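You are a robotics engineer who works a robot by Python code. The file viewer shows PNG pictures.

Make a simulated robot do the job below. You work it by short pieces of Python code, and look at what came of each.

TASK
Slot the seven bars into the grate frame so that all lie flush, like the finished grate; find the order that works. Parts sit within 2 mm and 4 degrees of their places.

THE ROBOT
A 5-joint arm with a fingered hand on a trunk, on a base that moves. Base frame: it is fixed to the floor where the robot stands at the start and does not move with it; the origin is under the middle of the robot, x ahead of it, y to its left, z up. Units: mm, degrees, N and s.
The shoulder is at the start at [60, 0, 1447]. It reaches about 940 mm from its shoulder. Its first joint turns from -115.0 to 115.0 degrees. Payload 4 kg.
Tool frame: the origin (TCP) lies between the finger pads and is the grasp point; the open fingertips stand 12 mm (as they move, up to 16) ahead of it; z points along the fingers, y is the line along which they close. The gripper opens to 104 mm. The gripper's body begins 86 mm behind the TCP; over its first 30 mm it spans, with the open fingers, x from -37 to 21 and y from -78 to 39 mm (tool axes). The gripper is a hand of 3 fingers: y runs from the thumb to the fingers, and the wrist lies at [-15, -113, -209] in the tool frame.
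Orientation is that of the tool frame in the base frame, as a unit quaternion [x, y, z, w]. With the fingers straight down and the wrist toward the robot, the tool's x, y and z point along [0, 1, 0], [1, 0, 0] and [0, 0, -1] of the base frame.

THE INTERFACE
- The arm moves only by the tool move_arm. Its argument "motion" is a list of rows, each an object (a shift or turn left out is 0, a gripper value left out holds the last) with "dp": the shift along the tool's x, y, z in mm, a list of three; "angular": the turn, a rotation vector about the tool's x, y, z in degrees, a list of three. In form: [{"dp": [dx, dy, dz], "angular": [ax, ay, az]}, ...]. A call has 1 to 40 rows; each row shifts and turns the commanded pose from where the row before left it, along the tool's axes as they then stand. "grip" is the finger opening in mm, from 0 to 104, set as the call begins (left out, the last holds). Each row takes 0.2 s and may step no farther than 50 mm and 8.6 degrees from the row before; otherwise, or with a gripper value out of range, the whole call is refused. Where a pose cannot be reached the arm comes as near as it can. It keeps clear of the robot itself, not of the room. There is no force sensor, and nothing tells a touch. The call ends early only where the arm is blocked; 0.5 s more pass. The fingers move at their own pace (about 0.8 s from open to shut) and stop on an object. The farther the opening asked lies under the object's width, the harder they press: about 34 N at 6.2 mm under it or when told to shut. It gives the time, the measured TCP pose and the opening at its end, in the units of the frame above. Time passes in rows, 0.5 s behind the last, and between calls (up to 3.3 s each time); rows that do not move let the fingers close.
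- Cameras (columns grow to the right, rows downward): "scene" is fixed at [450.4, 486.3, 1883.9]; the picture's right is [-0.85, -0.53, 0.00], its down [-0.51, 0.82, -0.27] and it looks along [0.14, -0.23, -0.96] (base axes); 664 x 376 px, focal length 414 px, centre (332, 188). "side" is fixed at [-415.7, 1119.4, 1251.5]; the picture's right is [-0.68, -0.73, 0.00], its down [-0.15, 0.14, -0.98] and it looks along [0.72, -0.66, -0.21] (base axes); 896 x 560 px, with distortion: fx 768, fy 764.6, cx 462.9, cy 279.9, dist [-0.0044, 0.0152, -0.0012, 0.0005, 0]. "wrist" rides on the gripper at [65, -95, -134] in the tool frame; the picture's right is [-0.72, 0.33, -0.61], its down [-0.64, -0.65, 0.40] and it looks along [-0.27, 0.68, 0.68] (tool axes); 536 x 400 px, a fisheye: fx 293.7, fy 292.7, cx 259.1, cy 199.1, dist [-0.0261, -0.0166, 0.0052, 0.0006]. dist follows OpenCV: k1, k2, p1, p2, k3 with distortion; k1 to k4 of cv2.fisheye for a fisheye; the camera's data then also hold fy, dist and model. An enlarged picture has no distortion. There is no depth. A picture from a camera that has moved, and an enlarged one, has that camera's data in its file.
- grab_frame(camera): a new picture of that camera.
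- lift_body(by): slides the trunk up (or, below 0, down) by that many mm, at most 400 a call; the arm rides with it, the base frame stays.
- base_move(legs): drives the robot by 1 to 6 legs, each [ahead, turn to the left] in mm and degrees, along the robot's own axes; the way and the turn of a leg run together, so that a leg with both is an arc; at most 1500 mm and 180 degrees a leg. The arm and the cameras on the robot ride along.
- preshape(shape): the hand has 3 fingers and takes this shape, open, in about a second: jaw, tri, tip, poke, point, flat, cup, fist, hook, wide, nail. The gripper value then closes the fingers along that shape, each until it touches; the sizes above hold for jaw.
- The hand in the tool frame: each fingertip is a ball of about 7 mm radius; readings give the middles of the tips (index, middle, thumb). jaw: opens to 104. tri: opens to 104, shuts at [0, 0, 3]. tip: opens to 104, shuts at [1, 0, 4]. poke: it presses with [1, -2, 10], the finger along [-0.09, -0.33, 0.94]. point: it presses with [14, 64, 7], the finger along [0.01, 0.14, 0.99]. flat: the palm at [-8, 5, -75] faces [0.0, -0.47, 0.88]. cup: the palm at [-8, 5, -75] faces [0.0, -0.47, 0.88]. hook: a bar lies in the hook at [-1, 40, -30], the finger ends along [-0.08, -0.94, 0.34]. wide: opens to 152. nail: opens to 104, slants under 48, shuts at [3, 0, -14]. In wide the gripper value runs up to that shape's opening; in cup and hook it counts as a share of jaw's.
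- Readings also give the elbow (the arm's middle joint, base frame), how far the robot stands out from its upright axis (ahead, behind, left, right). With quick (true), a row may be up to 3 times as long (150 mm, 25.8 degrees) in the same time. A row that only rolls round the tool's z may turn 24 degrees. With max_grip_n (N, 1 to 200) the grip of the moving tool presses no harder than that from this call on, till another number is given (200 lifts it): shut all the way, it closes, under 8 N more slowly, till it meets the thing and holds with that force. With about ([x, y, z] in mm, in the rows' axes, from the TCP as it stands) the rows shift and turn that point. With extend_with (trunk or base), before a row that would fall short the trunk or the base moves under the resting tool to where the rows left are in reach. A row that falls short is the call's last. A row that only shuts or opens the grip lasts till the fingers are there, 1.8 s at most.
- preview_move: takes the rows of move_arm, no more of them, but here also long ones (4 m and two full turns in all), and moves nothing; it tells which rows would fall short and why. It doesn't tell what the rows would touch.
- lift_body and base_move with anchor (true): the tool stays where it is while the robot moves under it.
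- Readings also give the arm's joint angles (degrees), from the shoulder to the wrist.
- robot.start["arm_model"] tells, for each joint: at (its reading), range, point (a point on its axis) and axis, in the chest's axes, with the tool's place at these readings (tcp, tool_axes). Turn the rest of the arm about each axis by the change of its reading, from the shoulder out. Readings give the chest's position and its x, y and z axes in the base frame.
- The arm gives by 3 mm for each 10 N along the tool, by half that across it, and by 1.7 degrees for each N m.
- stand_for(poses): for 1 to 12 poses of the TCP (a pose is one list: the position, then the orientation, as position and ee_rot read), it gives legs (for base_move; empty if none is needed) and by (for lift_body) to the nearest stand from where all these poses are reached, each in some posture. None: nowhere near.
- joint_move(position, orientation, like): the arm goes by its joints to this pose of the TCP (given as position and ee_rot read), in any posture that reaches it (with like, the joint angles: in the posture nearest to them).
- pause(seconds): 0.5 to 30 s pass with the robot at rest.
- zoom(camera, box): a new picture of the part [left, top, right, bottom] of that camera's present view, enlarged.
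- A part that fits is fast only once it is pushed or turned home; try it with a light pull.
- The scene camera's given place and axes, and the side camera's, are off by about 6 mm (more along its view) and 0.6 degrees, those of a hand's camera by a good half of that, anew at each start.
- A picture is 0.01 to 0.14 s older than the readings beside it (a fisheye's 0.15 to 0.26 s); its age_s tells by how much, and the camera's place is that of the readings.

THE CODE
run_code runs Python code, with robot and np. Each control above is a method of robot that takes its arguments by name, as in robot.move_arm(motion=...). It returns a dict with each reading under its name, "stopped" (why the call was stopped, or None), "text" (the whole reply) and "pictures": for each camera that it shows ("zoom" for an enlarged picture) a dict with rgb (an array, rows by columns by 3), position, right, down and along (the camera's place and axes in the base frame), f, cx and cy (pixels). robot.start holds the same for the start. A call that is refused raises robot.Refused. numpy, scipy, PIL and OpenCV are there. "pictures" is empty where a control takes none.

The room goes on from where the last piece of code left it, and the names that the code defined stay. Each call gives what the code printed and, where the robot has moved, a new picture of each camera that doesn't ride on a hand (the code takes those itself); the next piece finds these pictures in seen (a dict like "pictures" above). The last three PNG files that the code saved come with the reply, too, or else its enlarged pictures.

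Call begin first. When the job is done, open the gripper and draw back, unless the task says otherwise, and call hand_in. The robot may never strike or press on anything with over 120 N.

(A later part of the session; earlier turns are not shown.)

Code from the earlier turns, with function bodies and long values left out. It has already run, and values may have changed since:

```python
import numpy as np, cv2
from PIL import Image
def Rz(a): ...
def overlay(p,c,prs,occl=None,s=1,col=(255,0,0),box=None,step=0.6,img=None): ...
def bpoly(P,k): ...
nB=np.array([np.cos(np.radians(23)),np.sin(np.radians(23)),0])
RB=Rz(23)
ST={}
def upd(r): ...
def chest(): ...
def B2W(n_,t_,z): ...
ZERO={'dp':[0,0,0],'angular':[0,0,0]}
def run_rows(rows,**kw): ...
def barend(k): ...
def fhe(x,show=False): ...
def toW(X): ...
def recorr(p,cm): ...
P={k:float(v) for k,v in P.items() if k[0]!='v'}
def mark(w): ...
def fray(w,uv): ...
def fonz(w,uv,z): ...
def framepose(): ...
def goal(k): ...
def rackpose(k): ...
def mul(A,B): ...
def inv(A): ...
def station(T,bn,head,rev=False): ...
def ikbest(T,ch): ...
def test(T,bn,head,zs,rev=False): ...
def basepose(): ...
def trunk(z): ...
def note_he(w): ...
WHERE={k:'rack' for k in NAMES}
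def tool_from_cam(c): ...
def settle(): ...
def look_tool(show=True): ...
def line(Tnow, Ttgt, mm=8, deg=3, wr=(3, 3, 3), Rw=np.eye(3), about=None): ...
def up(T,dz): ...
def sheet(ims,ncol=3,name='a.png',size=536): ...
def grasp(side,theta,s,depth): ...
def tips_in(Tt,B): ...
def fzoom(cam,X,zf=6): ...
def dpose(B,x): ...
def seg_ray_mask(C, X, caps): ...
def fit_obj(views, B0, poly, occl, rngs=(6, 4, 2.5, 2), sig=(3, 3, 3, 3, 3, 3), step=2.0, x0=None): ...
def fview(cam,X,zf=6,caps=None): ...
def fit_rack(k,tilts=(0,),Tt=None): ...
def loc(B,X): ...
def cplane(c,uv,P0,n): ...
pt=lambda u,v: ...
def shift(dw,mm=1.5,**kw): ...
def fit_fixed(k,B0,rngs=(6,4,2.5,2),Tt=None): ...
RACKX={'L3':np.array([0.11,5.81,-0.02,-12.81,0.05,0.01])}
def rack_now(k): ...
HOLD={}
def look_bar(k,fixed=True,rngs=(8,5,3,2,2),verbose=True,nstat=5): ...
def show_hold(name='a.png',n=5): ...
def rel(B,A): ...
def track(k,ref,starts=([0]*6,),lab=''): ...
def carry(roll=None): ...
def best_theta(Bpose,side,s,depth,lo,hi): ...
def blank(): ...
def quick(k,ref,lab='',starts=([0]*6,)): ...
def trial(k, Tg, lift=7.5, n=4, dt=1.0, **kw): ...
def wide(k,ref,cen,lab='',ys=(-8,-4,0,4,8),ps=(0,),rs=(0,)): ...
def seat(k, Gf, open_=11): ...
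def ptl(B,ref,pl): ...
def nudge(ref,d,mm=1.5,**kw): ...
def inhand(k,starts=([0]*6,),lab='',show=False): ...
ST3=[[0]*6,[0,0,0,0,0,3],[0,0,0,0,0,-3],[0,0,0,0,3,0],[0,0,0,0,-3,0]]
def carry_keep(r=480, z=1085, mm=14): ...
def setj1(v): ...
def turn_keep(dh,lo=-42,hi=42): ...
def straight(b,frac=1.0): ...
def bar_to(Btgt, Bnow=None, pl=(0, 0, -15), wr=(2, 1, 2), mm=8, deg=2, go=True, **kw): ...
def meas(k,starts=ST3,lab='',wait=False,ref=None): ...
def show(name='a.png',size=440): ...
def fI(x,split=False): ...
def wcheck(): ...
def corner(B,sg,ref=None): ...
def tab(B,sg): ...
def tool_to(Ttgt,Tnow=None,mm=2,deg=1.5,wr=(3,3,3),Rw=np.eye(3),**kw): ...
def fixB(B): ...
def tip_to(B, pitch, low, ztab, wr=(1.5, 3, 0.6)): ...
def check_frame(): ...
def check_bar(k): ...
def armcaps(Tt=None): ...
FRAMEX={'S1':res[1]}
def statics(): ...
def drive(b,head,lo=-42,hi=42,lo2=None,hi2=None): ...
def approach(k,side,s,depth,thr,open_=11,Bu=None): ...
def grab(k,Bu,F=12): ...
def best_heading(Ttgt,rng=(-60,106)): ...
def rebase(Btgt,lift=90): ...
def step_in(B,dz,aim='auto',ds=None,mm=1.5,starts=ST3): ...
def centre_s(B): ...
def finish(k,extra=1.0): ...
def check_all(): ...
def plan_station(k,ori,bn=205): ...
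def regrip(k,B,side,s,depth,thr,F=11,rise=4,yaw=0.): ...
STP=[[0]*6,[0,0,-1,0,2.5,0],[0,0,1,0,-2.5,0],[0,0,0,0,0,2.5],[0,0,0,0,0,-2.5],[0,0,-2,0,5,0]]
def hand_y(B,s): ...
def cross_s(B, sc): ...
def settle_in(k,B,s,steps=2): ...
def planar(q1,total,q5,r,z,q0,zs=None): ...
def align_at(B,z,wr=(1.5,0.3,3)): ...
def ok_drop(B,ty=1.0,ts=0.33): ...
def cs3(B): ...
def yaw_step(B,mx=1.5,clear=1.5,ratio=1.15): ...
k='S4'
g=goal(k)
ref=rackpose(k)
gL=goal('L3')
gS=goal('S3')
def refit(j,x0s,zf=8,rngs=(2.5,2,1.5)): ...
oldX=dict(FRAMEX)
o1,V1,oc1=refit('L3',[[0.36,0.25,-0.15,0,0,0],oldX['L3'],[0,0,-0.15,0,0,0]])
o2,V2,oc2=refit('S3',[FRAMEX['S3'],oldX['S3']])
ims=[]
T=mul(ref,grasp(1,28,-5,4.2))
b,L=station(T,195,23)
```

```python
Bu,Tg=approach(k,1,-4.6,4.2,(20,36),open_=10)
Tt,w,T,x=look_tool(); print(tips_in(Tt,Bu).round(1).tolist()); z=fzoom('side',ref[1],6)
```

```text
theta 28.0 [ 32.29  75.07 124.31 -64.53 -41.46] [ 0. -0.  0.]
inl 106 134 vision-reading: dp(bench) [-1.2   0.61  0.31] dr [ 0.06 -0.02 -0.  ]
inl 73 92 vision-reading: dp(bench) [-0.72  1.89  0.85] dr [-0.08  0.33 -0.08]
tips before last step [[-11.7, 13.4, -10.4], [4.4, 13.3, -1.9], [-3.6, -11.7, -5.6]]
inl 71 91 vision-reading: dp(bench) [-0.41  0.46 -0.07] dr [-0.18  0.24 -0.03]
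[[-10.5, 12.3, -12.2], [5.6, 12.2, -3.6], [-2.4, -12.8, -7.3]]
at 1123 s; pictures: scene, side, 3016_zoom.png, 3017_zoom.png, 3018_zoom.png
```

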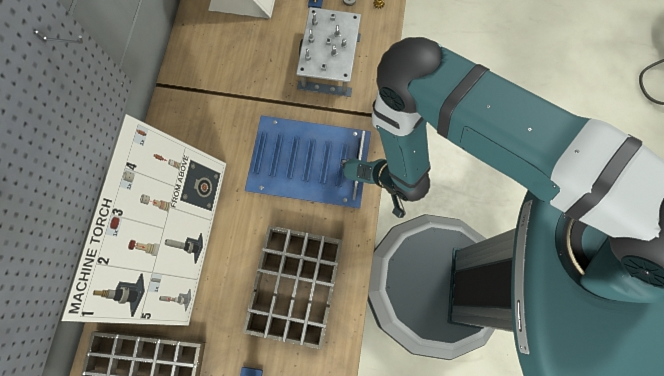

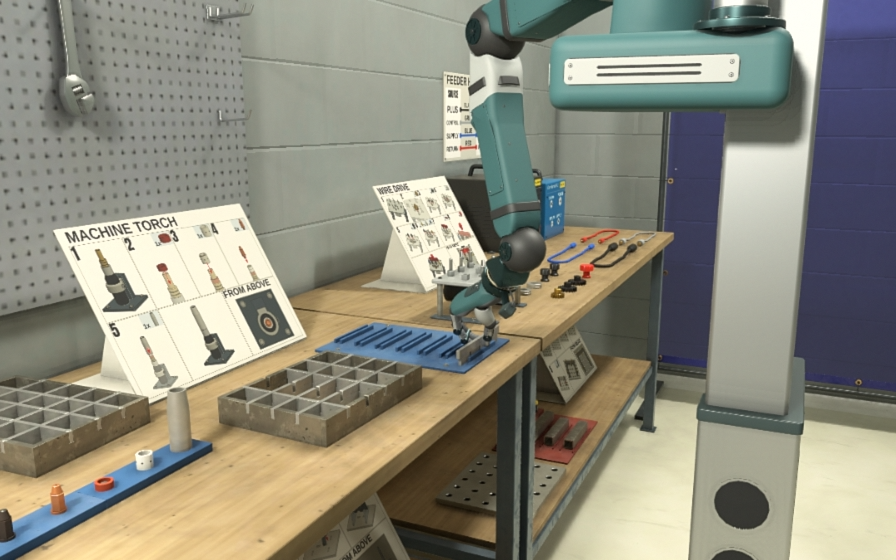

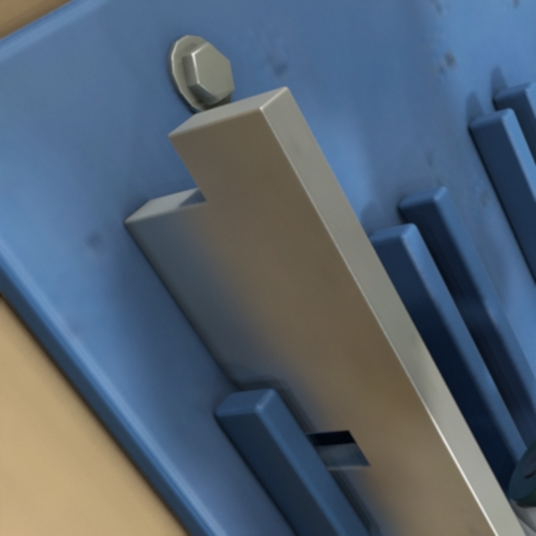

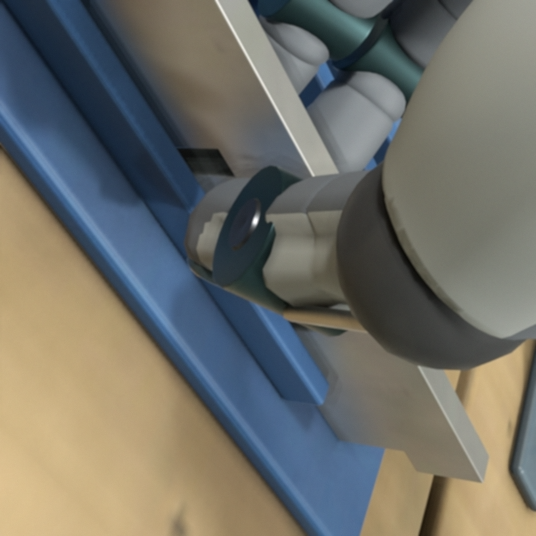

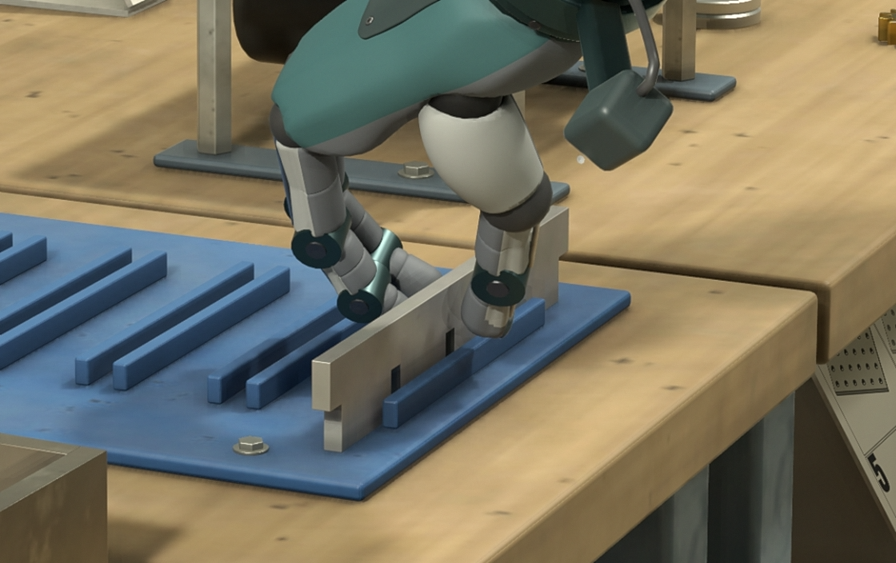

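```python
B=grab(k,Bu,11)
B=meas(k,ref=ref,starts=STP); print(tips_in(HOLD['Tt'],B).round(1).tolist())
```

```text
closed t=1124.3 [-0.26  0.51  0.13 -0.25  0.02 -0.47] [120, 148] [[8.5, 8.7, 3.8], [-9.2, 8.1, 3.9], [0.7, -7.2, 1.9]] 4.4
lifted t=1126.1 [-0.49 -0.61  7.49 -0.03  1.37 -0.51] [146, 153] [[7.5, 8.4, 3.9], [-9.2, 8.1, 3.9], [0.7, -7.2, 1.9]] 4.4
 t=1128.6 [-1.01 -1.2   7.64  1.99  1.3  -0.92] [146, 97] [[8.5, 8.3, 2.6], [-7.5, 7.1, 3.0], [-0.1, -10.4, 1.9]] 5.2
[[-9.3, 9.4, -11.3], [4.9, 8.7, -3.8], [-1.8, -9.0, -5.7]]
 t=1128.6 cam 0/0 bar [(13, 33), (1, 3), (18, 29), (5, 8), (60, 75), (121, 123), (120, 123)] 
   pose [-1.46 -1.37  7.71  2.39  1.31 -0.88] 
   corners -: [ -2.1    1.16 -20.04] +: [ -2.17  -1.41 -24.06]  tabs -: [ 0.6 -4.9] +: [-2.1  -9.13]
[[-9.4, 10.1, -11.3], [4.7, 9.4, -3.8], [-2.1, -8.2, -5.6]]
at 1129 s; pictures: scene, side, 3035_zoom.png, 3036_zoom.png, 3037_zoom.png
```

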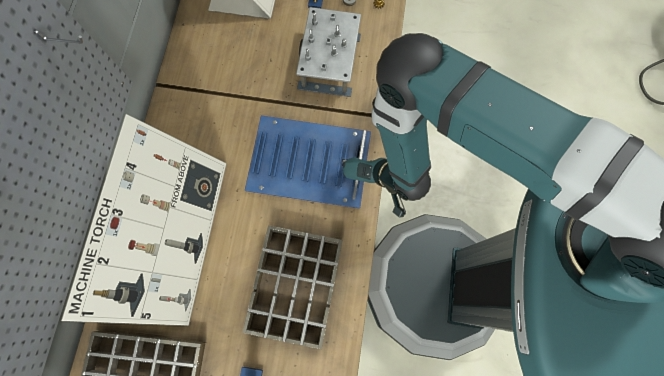

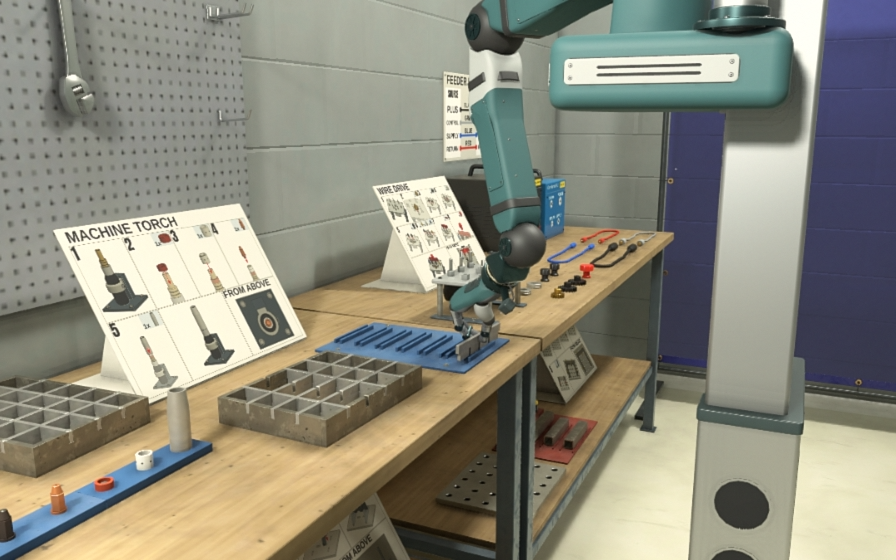

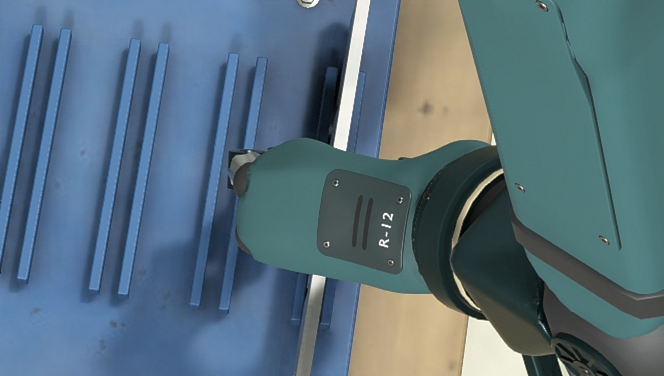

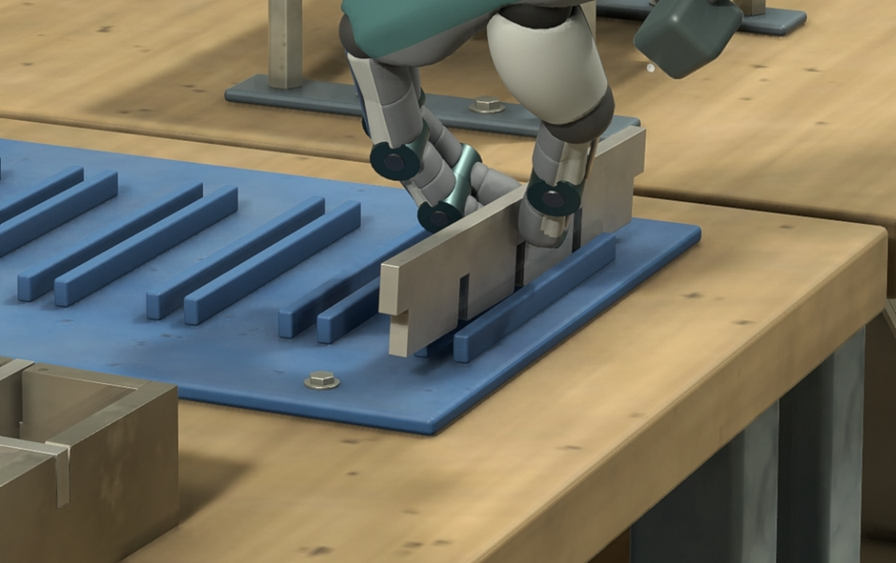

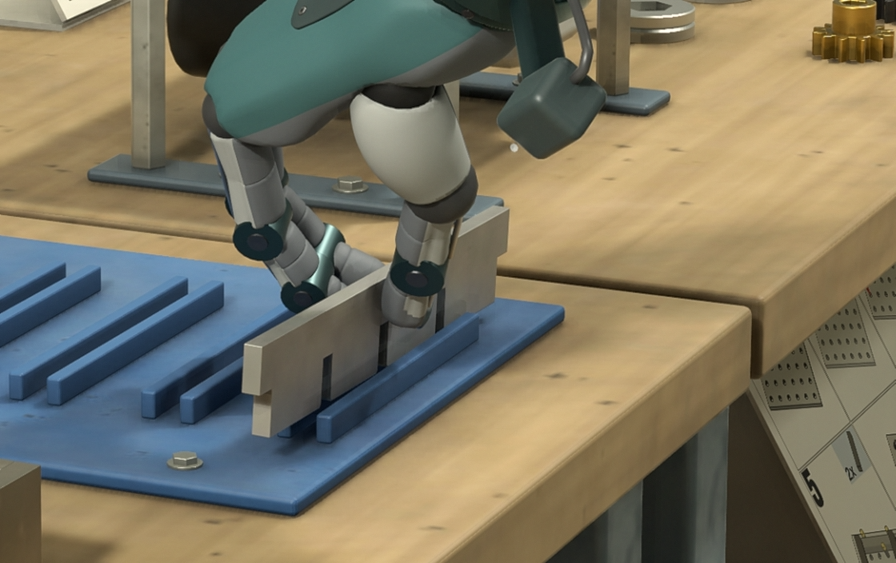

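```python
nudge(ref,[0,0,6],mm=2); B=meas(k,wait=True,ref=ref,starts=STP)
r_=rel(B,ref); assert min(corner(B,1,ref)[2],corner(B,-1,ref)[2])>-20.0
nudge(ref,[0,6.8-ptl(B,ref,[0,0,-29.8])[1],0],mm=2); B=meas(k,wait=True,ref=ref,starts=STP)
r_=rel(B,ref); nudge(ref,[0,6.8-ptl(B,ref,[0,0,-29.8])[1],-(r_[2]-9.0)-0.3],mm=1.5); B=meas(k,wait=True,ref=ref,starts=STP); print(tips_in(HOLD['Tt'],B).round(1).tolist())
```

```text
t=1130.2 cam 0/0 bar [(60, 84), (8, 15), (44, 50), (14, 35), (12, 57), (87, 160), (90, 166)] 
   pose [ 0.51 -1.78 12.58  3.04  0.9  -5.34] 
   corners -: [  0.5    7.82 -15.61] +: [ -0.27  -8.17 -18.74]  tabs -: [ 7.44 -0.5 ] +: [-9.4  -3.79]
 t=1131.8 cam 0/0 bar [(54, 87), (31, 46), (18, 51), (33, 49), (28, 63), (145, 168), (140, 168)] 
   pose [ 0.52  4.75 12.73  3.51 -0.71 -6.38] 
   corners -: [  1.53  16.18 -17.79] +: [  0.45  -3.08 -16.23]  tabs -: [15.79 -2.81] +: [-4.5  -1.17]
 t=1133.0 cam 0/0 bar [(26, 54), (2, 4), (12, 25), (16, 35), (85, 85), (79, 104), (80, 103)] 
   pose [-0.15  5.19  7.47  1.97  1.12 -6.24] 
   corners -: [ -0.14  15.61 -20.46] +: [ -1.2   -3.12 -24.15]  tabs -: [15.58 -5.32] +: [-4.15 -9.21]
[[-9.2, 8.2, -11.5], [3.5, 7.9, -2.8], [-2.3, -8.4, -5.0]]
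at 1133 s; pictures: scene, side, 3069_zoom.png, 3070_zoom.png, 3071_zoom.png
```

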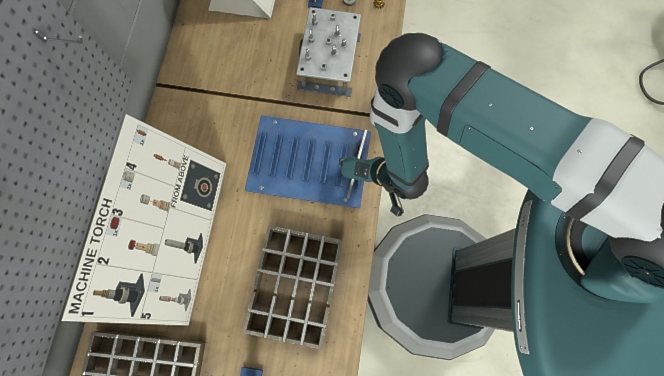

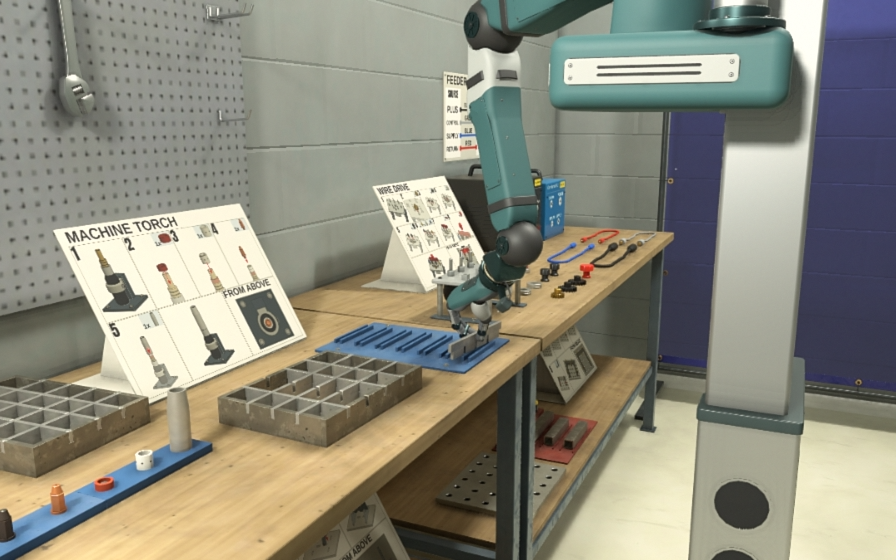

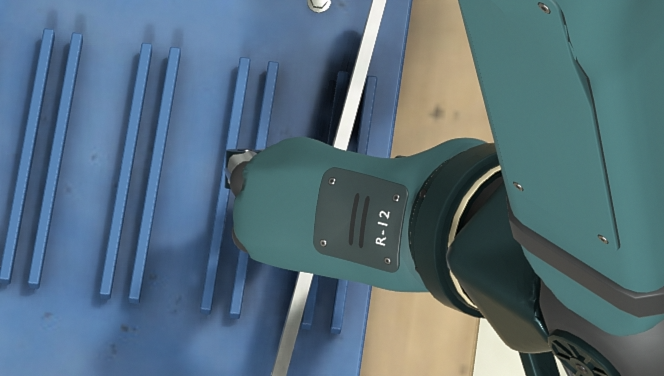

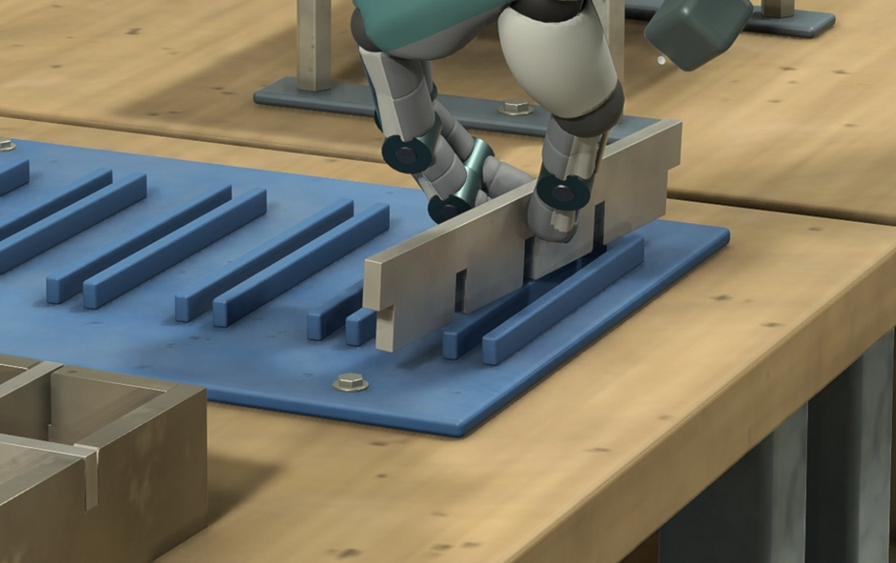

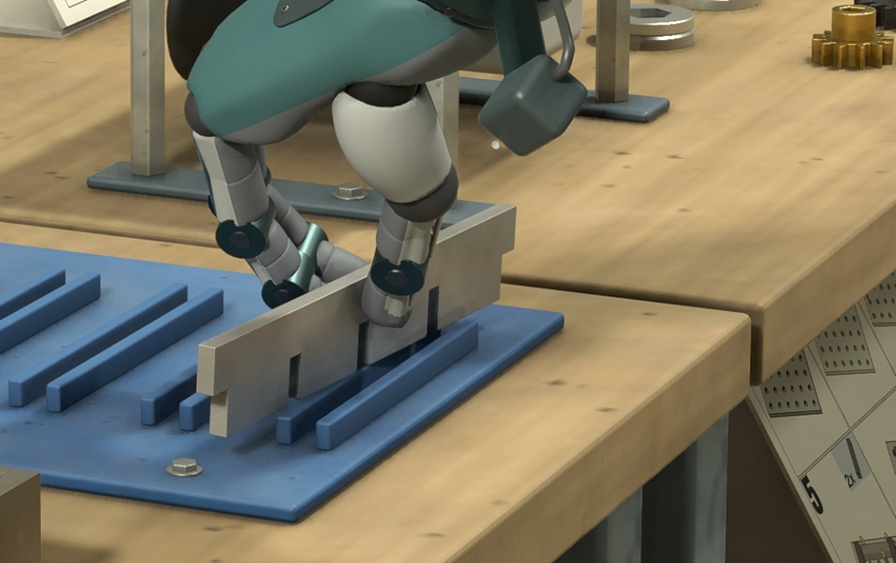

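```python
B=quick(k,ref,'on rail',[[0]*6,[0,0,1.5,0,-1,0]])
run_rows([ZERO]*2,grip=7); print(ST['r']['fingertips']); fixB(B)
B=quick(k,ref,'eased',[[0]*6,[0,0,0,0,0,2],[0,0,0,3,0,0],[0,0,0,-3,0,0]]); ti=tips_in((ST['R'],ST['p']),B); print(ti.round(1).tolist())
dz=-(14.6+ti[0][2]); print(dz)
nudge(ref,[0,0,float(np.clip(dz,-3.6,0))],mm=1.3); fixB(B)
run_rows([ZERO]*4,grip=0,max_grip_n=11)
B=quick(k,ref,'closed',[[0]*6,[0,0,0,0,0,2],[0,0,0,0,0,4],[0,0,0,0,0,6]]); print(tips_in((ST['R'],ST['p']),B).round(1).tolist())
```

```text
on rail t=1133.0 [-0.39  5.02  9.31  2.48 -0.05 -6.3 ] [194, 151] [[7.7, 9.1, 4.5], [-7.5, 7.1, 3.0], [0.5, -8.3, 1.8]] 4.1
[[8.5, 9.9, 4.1], [-8.0, 8.4, 2.9], [0.6, -10.3, 3.3]]
eased t=1133.7 [-0.2   5.15  9.28  2.18  0.08 -6.18] [192, 152] [[8.5, 9.9, 4.1], [-8.0, 8.4, 2.9], [0.6, -10.3, 3.3]] 5.9
[[-9.1, 11.3, -13.8], [4.9, 11.6, -5.0], [-0.4, -7.9, -8.7]]
-0.8124717183686965
closed t=1135.2 [ 0.19  6.04  9.08 -0.   -0.02 -5.19] [169, 148] [[9.1, 8.9, 2.7], [-8.0, 8.4, 2.9], [0.5, -8.3, 1.0]] 5.3
[[-12.2, 8.9, -12.2], [3.0, 9.8, -4.4], [-3.8, -7.6, -6.7]]
at 1135 s; pictures: scene, side, 3077_zoom.png, 3080_zoom.png, 3081_zoom.png
```

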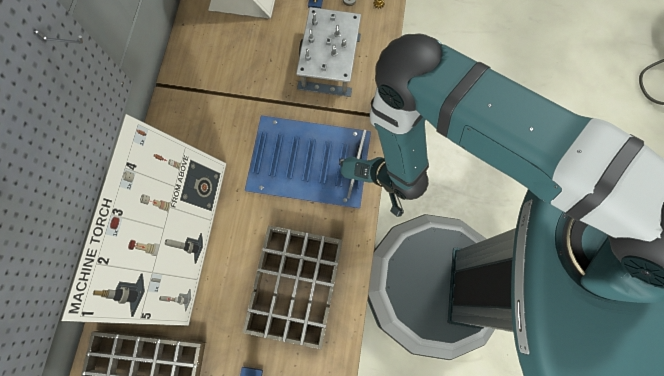

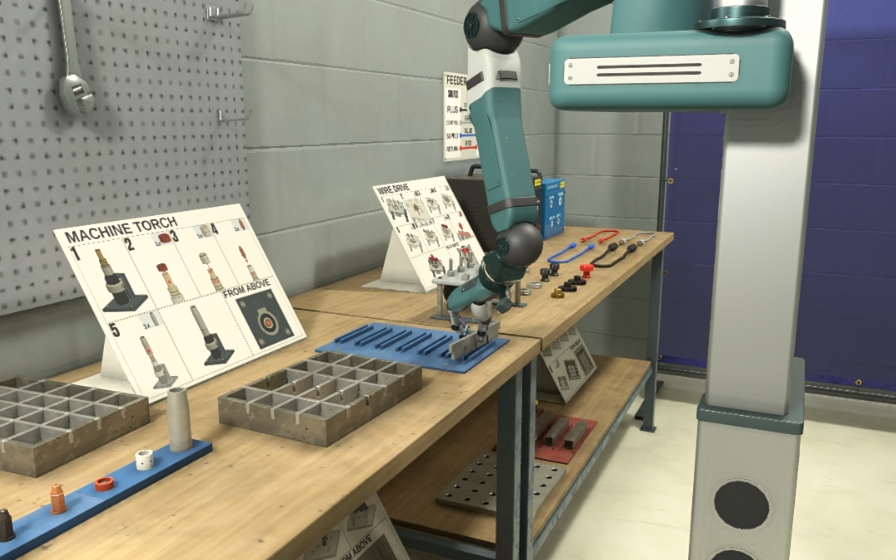

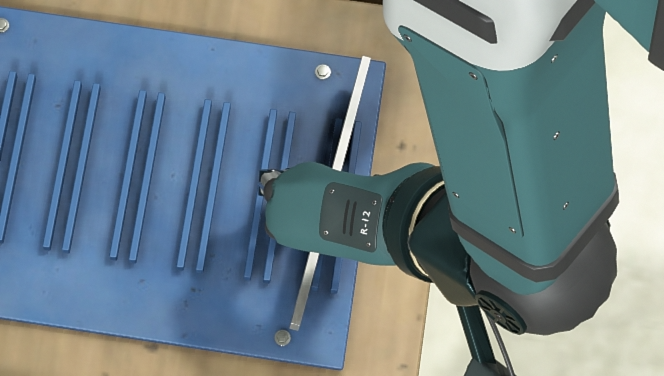

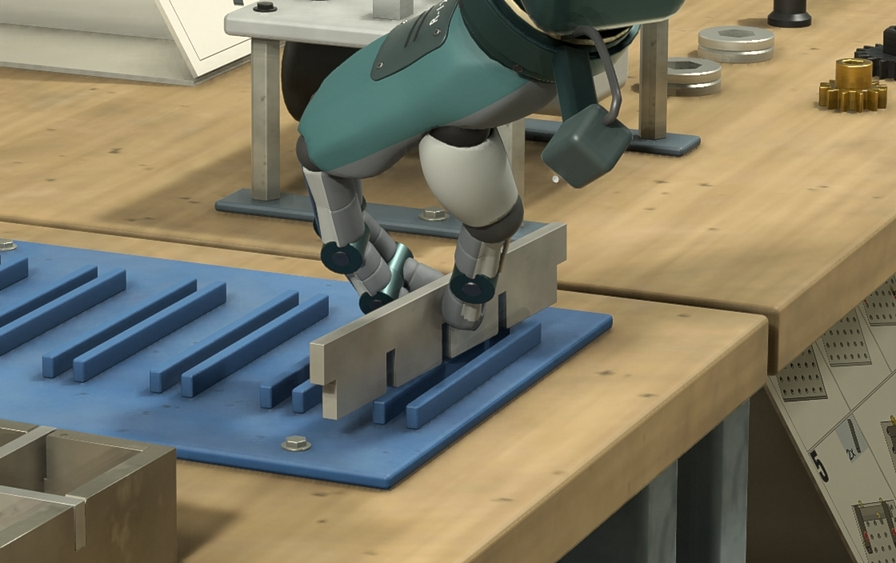

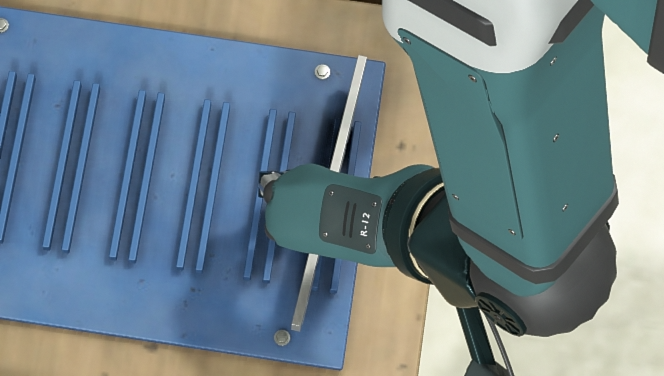

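```python
NOM=np.array([[8.5,8.2,3.9],[-8.3,7.8,3.6],[0.2,-8.0,2.7]])
def tips_nom(): 
    G=HOLD['G']; return np.array([G[0].T@(f-G[1]) for f in NOM])
Bq=B
B=inhand(k,ST3,'now'); tn=tips_nom(); print(tn.round(1).tolist())
dz=float(np.clip(-(14.8+tn[0][2]),-3.5,0)); ds=float(np.clip(-2.3-tn[2][0],-2,2)); print(dz,ds)
run_rows([ZERO]*2,grip=7.5)
nudge(ref,[ds,0,dz],mm=1.2); fixB(Bq)
run_rows([ZERO]*4,grip=0,max_grip_n=11); upd(robot.pause(seconds=0.5))
B=quick(k,ref,'closed',[[0]*6,[0,0,0,0,0,2],[0,0,0,0,0,4]]); B=inhand(k,ST3,'now'); print(tips_nom().round(1).tolist())
```

```text
now t=1135.2 change [-0.56  0.78  0.4  -0.19 -0.02 -0.12] [(89, 116), (59, 60)] tips [[-11.6, 8.1, -12.5], [3.6, 9.0, -4.7], [-3.2, -8.4, -7.1]]
[[-10.5, 7.5, -13.3], [4.2, 8.5, -5.2], [-2.2, -8.0, -8.5]]
-1.4881683715109268 -0.08845110156635139
closed t=1138.2 [ 0.44  6.54  9.01  0.06 -0.03 -5.34] [164, 146] [[8.4, 9.7, 3.8], [-9.1, 8.0, 2.6], [0.7, -8.0, 1.8]] 6.8
now t=1138.2 change [ 0.9   1.08  0.47 -0.59 -0.1  -0.11] [(90, 114), (61, 61)] tips [[-10.0, 8.7, -14.5], [5.0, 8.4, -5.3], [-2.5, -8.4, -9.3]]
[[-9.9, 7.2, -14.7], [4.8, 8.2, -6.6], [-1.6, -8.3, -9.9]]
at 1138 s; pictures: scene, side, 3091_zoom.png, 3093_zoom.png, 3094_zoom.png
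```

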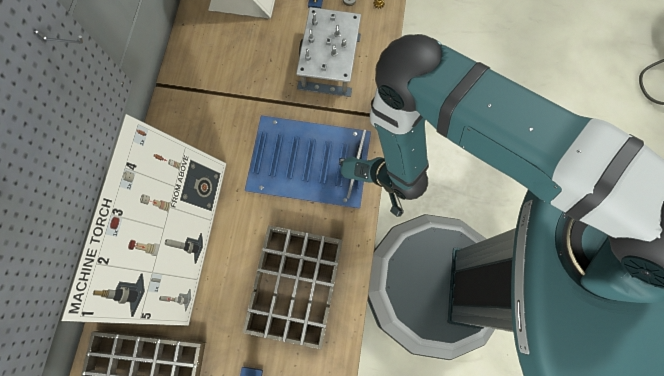

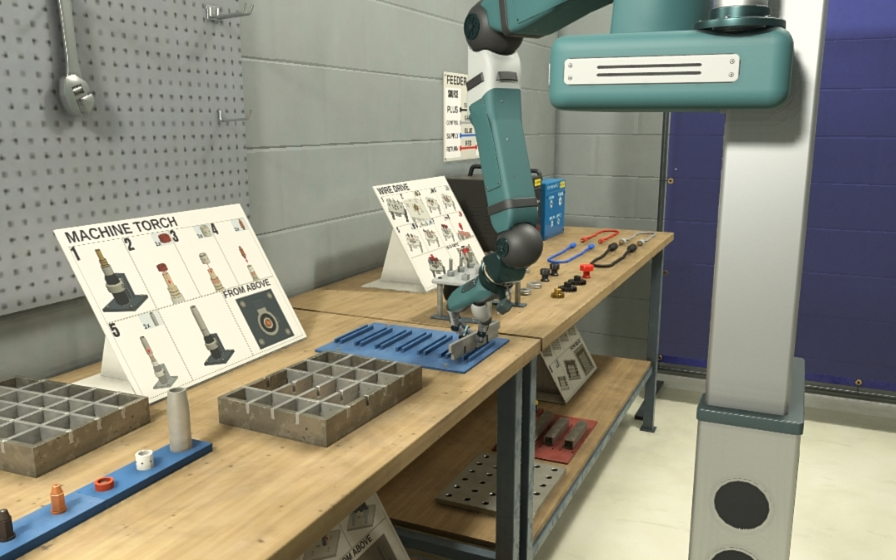

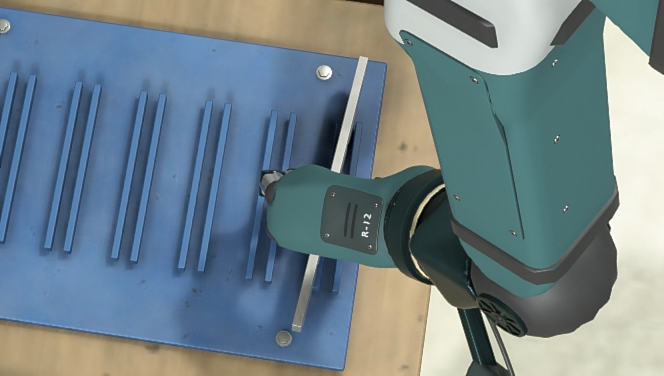

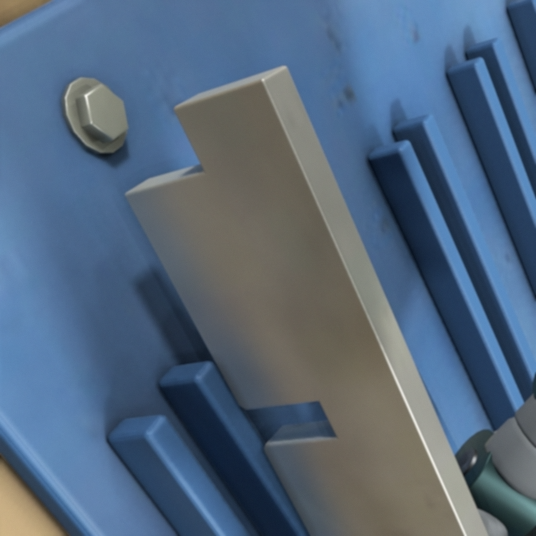

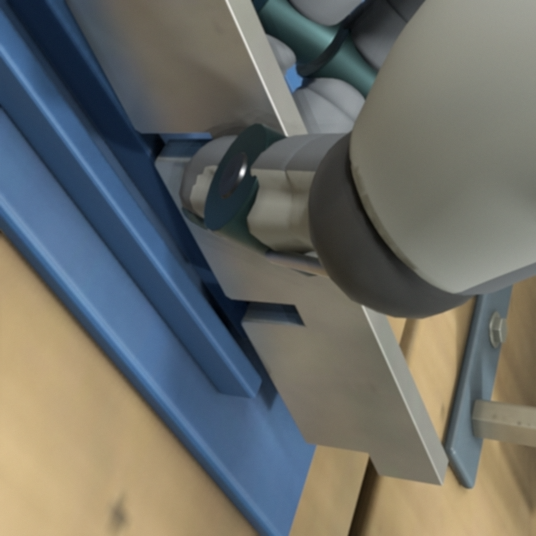

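```python
STW=ST3+[[0,0,0,0,0,5.5],[0,0,0,0,-5,0]]
nudge(ref,[0,0,5.5],mm=2); upd(robot.pause(seconds=0.5)); B=inhand(k,STW,'lifted'); print(tips_nom().round(1).tolist()); B=quick(k,ref,'',[[0]*6])
for i in range(2):
    upd(robot.pause(seconds=2.5)); B=inhand(k,ST3,'wait'); print(tips_nom().round(1).tolist()); B=quick(k,ref,'',[[0]*6])
```

```text
lifted t=1139.6 change [ 0.07 -0.08 -0.33  0.03  0.87 -0.29] [(91, 116), (59, 60)] tips [[-9.9, 8.7, -14.3], [5.0, 8.5, -4.9], [-2.4, -8.3, -9.0]]
[[-9.8, 7.2, -14.5], [4.7, 8.3, -6.2], [-1.5, -8.2, -9.6]]
 t=1139.6 [ 0.49  6.64 13.66  0.04  0.78 -5.66] [196, 142] [[8.4, 9.7, 3.8], [-9.1, 8.0, 2.6], [0.7, -8.0, 1.8]] 6.7
wait t=1142.1 change [-0.52  1.54  0.07 -0.94 -0.04  0.59] [(93, 116), (58, 59)] tips [[-10.0, 8.8, -14.4], [4.9, 8.3, -4.9], [-1.7, -7.2, -8.8]]
[[-9.9, 7.3, -14.5], [4.7, 8.1, -6.2], [-1.8, -8.3, -9.7]]
 t=1142.1 [ 0.82  6.79 13.68 -0.35  0.83 -5.03] [197, 136] [[8.4, 9.7, 3.8], [-9.1, 8.0, 2.6], [-0.4, -6.9, 2.0]] 6.7
wait t=1144.6 change [-0.81  1.34  0.1  -0.53 -0.04 -0.03] [(90, 114), (61, 61)] tips [[-10.0, 8.9, -14.4], [4.8, 8.3, -5.0], [-1.7, -7.2, -8.9]]
[[-9.9, 7.4, -14.6], [4.6, 8.1, -6.2], [-1.8, -8.3, -9.8]]
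 t=1144.6 [ 0.77  6.79 13.69 -0.42  0.84 -5.02] [196, 132] [[8.4, 9.7, 3.8], [-9.1, 8.0, 2.6], [-0.4, -6.9, 2.0]] 6.7
at 1145 s; pictures: scene, side, 3112_zoom.png, 3113_zoom.png, 3114_zoom.png
```

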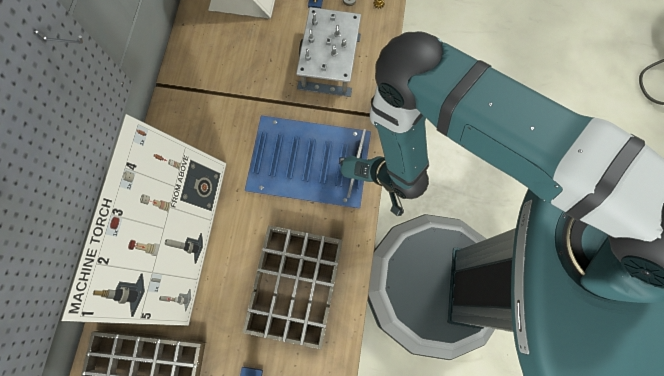

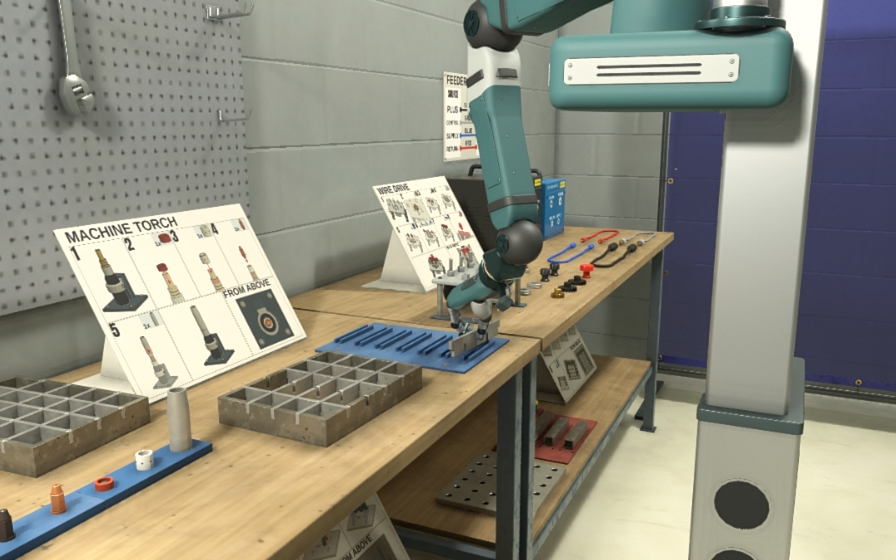

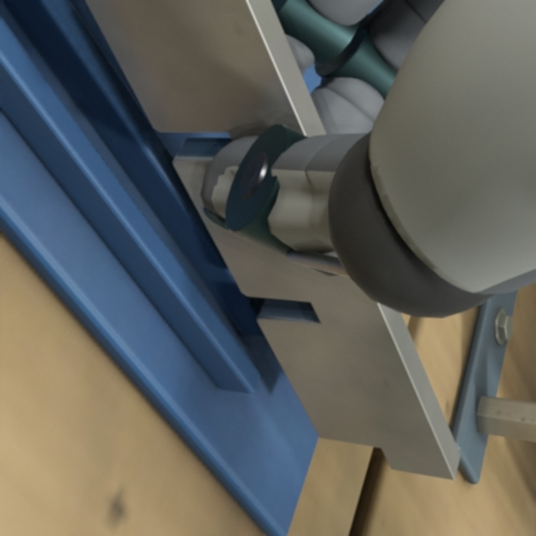

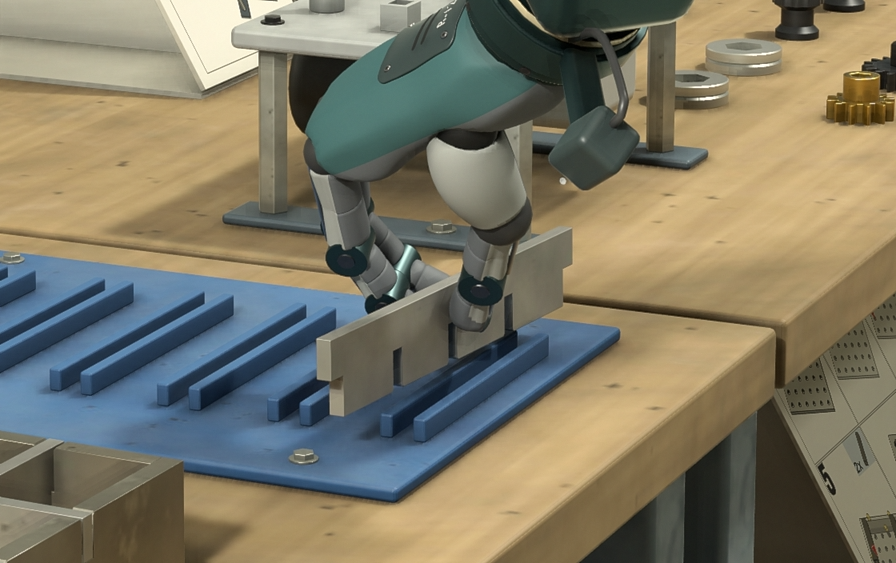

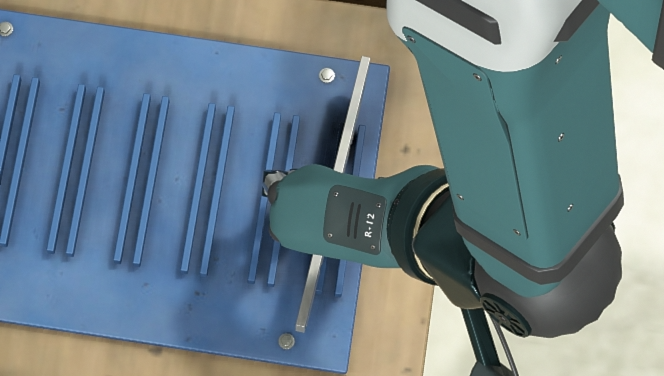

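```python
B=inhand(k,ST3,'')
for ori in ([0,0,0],[0,-2,0],[0,0,-1.5],[0,0,-3],[-2,0,0]):
    b,L=plan_station(k,ori,205)
    for zs in (1300,1200):
        ch=(Rz(23),np.r_[b,zs],23); q,ep,er=ikbest(mul(dpose(g,[0,0,20]+ori),inv(HOLD['G'])),ch); print('     ',zs,q,np.linalg.norm(ep).round(2),np.linalg.norm(er).round(2))
```

```text
t=1144.6 change [-0.76  1.37  0.05 -0.45 -0.07 -0.05] [(93, 115), (60, 61)] tips [[-10.0, 8.8, -14.4], [4.9, 8.3, -4.9], [-1.7, -7.2, -8.8]]
[0, 0, 0] [ 205.   -454.98    0.  ] L 711
      1300 [-60.42 109.93  12.31 -13.52 -38.09] 21.32 25.28
      1200 [-60.58  97.92  12.31  12.21 -42.12] 0.54 11.3
[0, -2, 0] [ 205.   -404.26    0.  ] L 665
      1300 [-58.9  105.13  12.31  10.7  -44.31] 0.24 4.66
      1200 [-58.89  82.37  38.59  11.85 -44.11] 0.0 0.0
[0, 0, -1.5] [ 205.   -411.27    0.  ] L 674
      1300 [-59.07 105.9   12.31   6.72 -41.99] 0.52 8.81
      1200 [-59.06  85.62  31.45  16.67 -41.68] 0.0 0.0
[0, 0, -3] [ 205.   -371.19    0.  ] L 640
      1300 [-57.56  92.3   35.63   5.82 -41.68] 0.0 0.0
      1200 [-57.56  75.39  52.6    5.75 -41.68] 0.0 0.0
[-2, 0, 0] [ 205.   -426.72    0.  ] L 693
      1300 [-59.67 108.37  12.31  -4.48 -43.36] 2.35 19.32
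      1200 [-59.65  95.46  12.31  24.99 -43.1 ] 0.09 2.76
at 1145 s; pictures: 3117_zoom.png, 3118_zoom.png
```

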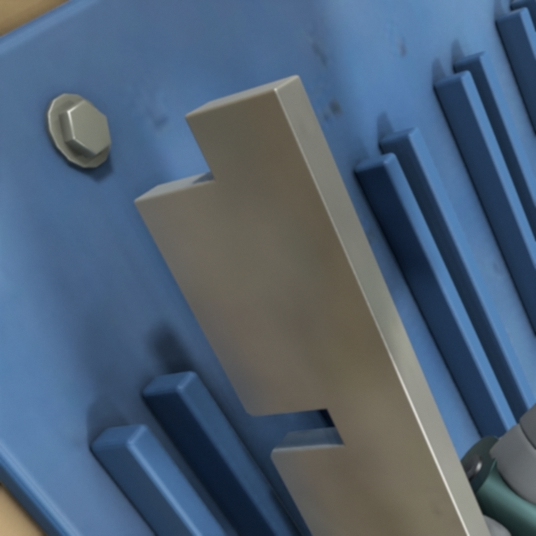

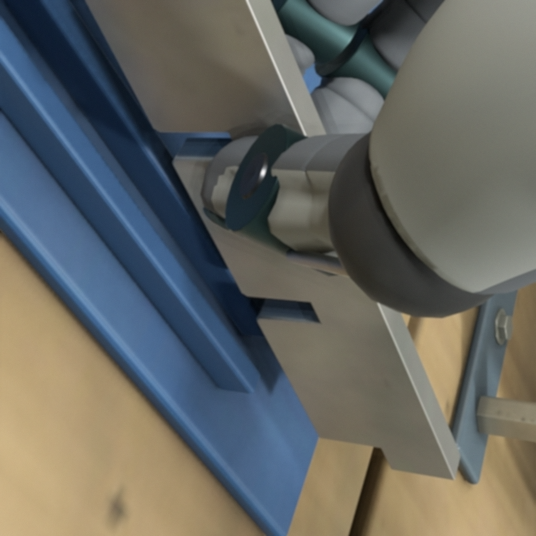

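```python
shift([0,0,40],mm=6); shift([0,0,60],mm=12); inhand(k,ST3,'up'); print(tips_nom().round(1).tolist())
carry_keep(r=460,z=1085); inhand(k,ST3,'carry'); print(tips_nom().round(1).tolist())
for ori in ([0,0,0],[0,-2,0]): plan_station(k,ori,208)
print(ST['q'],ST['p']@RB)
```

```text
up t=1148.0 change [-0.13 -0.17 -0.03  0.03  0.2  -0.69] [(93, 115), (56, 58)] tips [[-9.9, 8.9, -14.4], [4.9, 8.5, -4.9], [-1.0, -8.6, -9.1]]
[[-9.8, 7.4, -14.6], [4.7, 8.3, -6.2], [-1.5, -8.1, -9.7]]
carry t=1150.5 change [ 0.32  0.13 -0.61  0.85  0.24  2.01] [(89, 112), (58, 60)] tips [[-10.1, 8.8, -12.9], [4.2, 8.2, -5.1], [-1.6, -8.8, -8.4]]
[[-9.8, 7.4, -14.1], [4.7, 8.0, -5.7], [-2.1, -8.3, -9.0]]
[0, 0, 0] [ 208.   -388.76    0.  ] L 655
[0, -2, 0] [ 208.   -344.02    0.  ] L 614
[ 32.2  50.9 129.9 -45.8 -41.3] [ 639.81 -104.29 1084.8 ]
at 1150 s; pictures: scene, side, 3123_zoom.png, 3126_zoom.png, 3127_zoom.png
```

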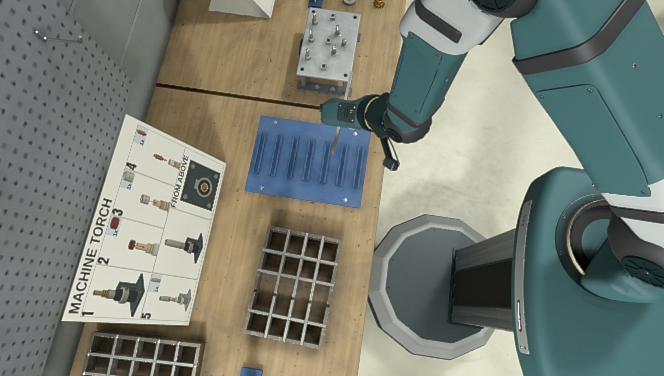

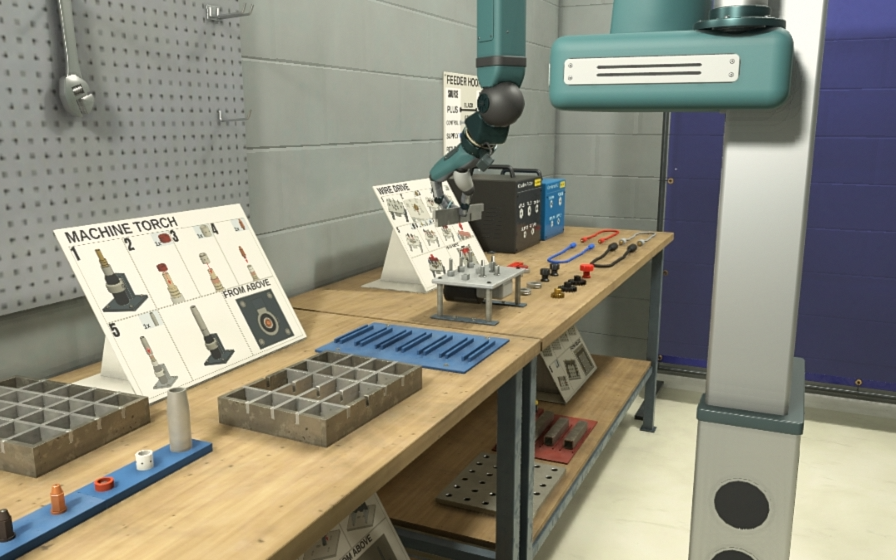

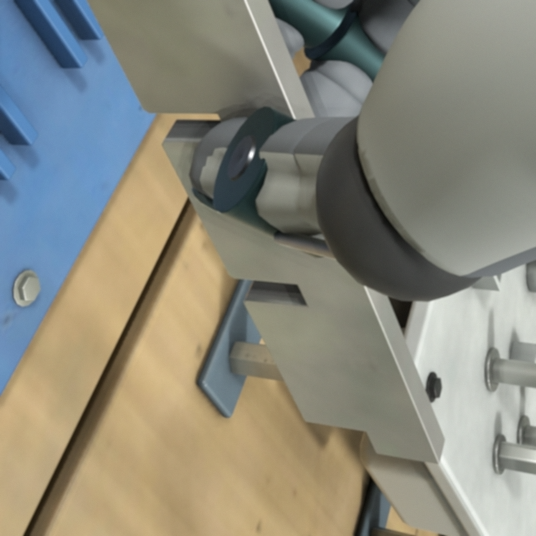

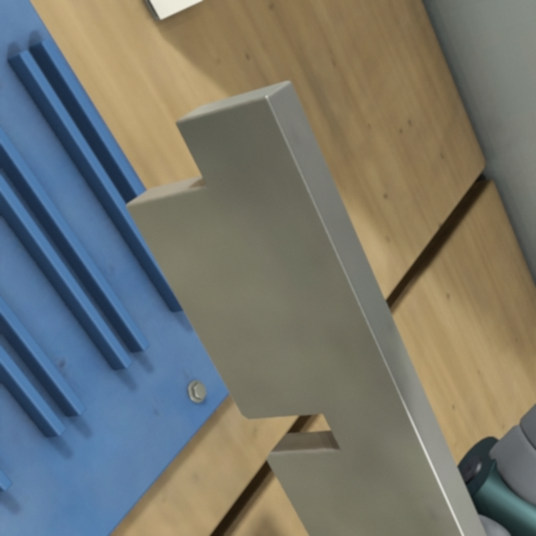

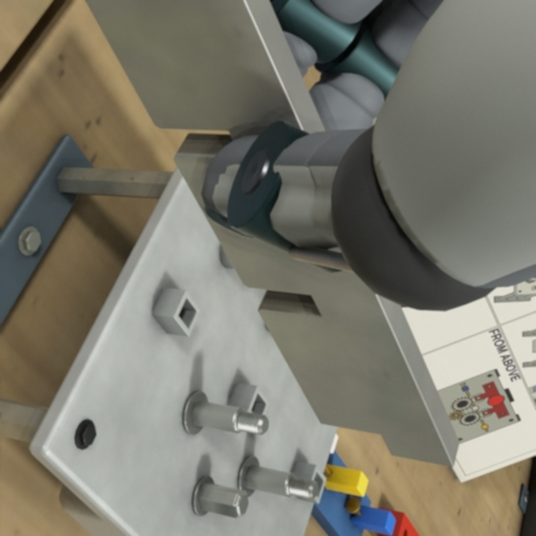

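```python
b=B2W(205,-380,0)[:2]
drive(b,23,lo=-35,hi=42,lo2=0,hi2=60)
print(ST['q'],ST['p']@RB); B=inhand(k,ST3,'arrived'); print(tips_nom().round(1).tolist())
for ori in ([0,0,0],[0,-2,0]): plan_station(k,ori,205)
Rc,pc,h=chest()
for zs in (1250,1200,1170):
    for zz in (0,75):
        print(zs,zz,ikbest(mul(dpose(g,[0,0,zz,0,0,0]),inv(HOLD['G'])),(Rc,np.r_[pc[:2],zs],h)))
    print('  regrip',ikbest(mul(g,grasp(1,26,17.5,4)),(Rc,np.r_[pc[:2],zs],h)))
```

```text
base [ 203.86 -376.59    0.  ] heading 113.98
base [ 204.76 -375.24    0.  ] want [ 205. -380.    0.] heading 23.41
[  0.1  50.6 130.2 -46.1 -41.3] [ 724.47 -384.98 1087.7 ]
arrived t=1168.3 change [ 0.03  0.23 -0.78 -1.5  -0.66 -3.99] [(95, 117), (58, 61)] tips [[-10.8, 7.4, -13.0], [4.8, 7.6, -4.1], [-3.2, -7.7, -8.6]]
[[-10.5, 6.8, -13.0], [4.1, 8.2, -4.7], [-1.6, -8.5, -8.4]]
[0, 0, 0] [ 205.   -560.39    0.  ] L 802
[0, -2, 0] [ 205.   -498.03    0.  ] L 744
1250 0 (array([-57.42,  86.59,  42.05,   4.79, -45.18]), array([-0.02,  0.  ,  0.  ]), array([-0.48, -2.97, -2.99]))
1250 75 (array([-57.42,  74.93,  52.63,   5.87, -45.18]), array([-0.02,  0.  ,  0.  ]), array([-0.48, -2.97, -2.99]))
  regrip (array([-55.89,  93.09,  26.92,  15.87, -39.77]), array([-0.,  0.,  0.]), array([-0.1 , -0.51, -0.47]))
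1200 0 (array([-57.42,  78.46,  49.88,   5.09, -45.18]), array([-0.02,  0.  ,  0.  ]), array([-0.48, -2.97, -2.99]))
1200 75 (array([-57.42,  68.63,  56.46,   8.34, -45.18]), array([-0.02,  0.  ,  0.  ]), array([-0.48, -2.97, -2.99]))
  regrip (array([-55.89,  83.02,  38.74,  14.14, -39.77]), array([-0.,  0., -0.]), array([-0.1 , -0.51, -0.47]))
1170 0 (array([-57.42,  74.25,  53.11,   6.07, -45.18]), array([-0.02,  0.  ,  0.  ]), array([-0.48, -2.97, -2.99]))
1170 75 (array([-57.42,  65.27,  57.85,  10.32, -45.18]), array([-0.02,  0.  ,  0.  ]), array([-0.48, -2.97, -2.99]))
  regrip (array([-55.89,  78.47,  42.76,  14.66, -39.77]), array([-0.,  0.,  0.]), array([-0.1 , -0.51, -0.47]))
at 1168 s; pictures: scene, side, 3137_zoom.png, 3138_zoom.png
```

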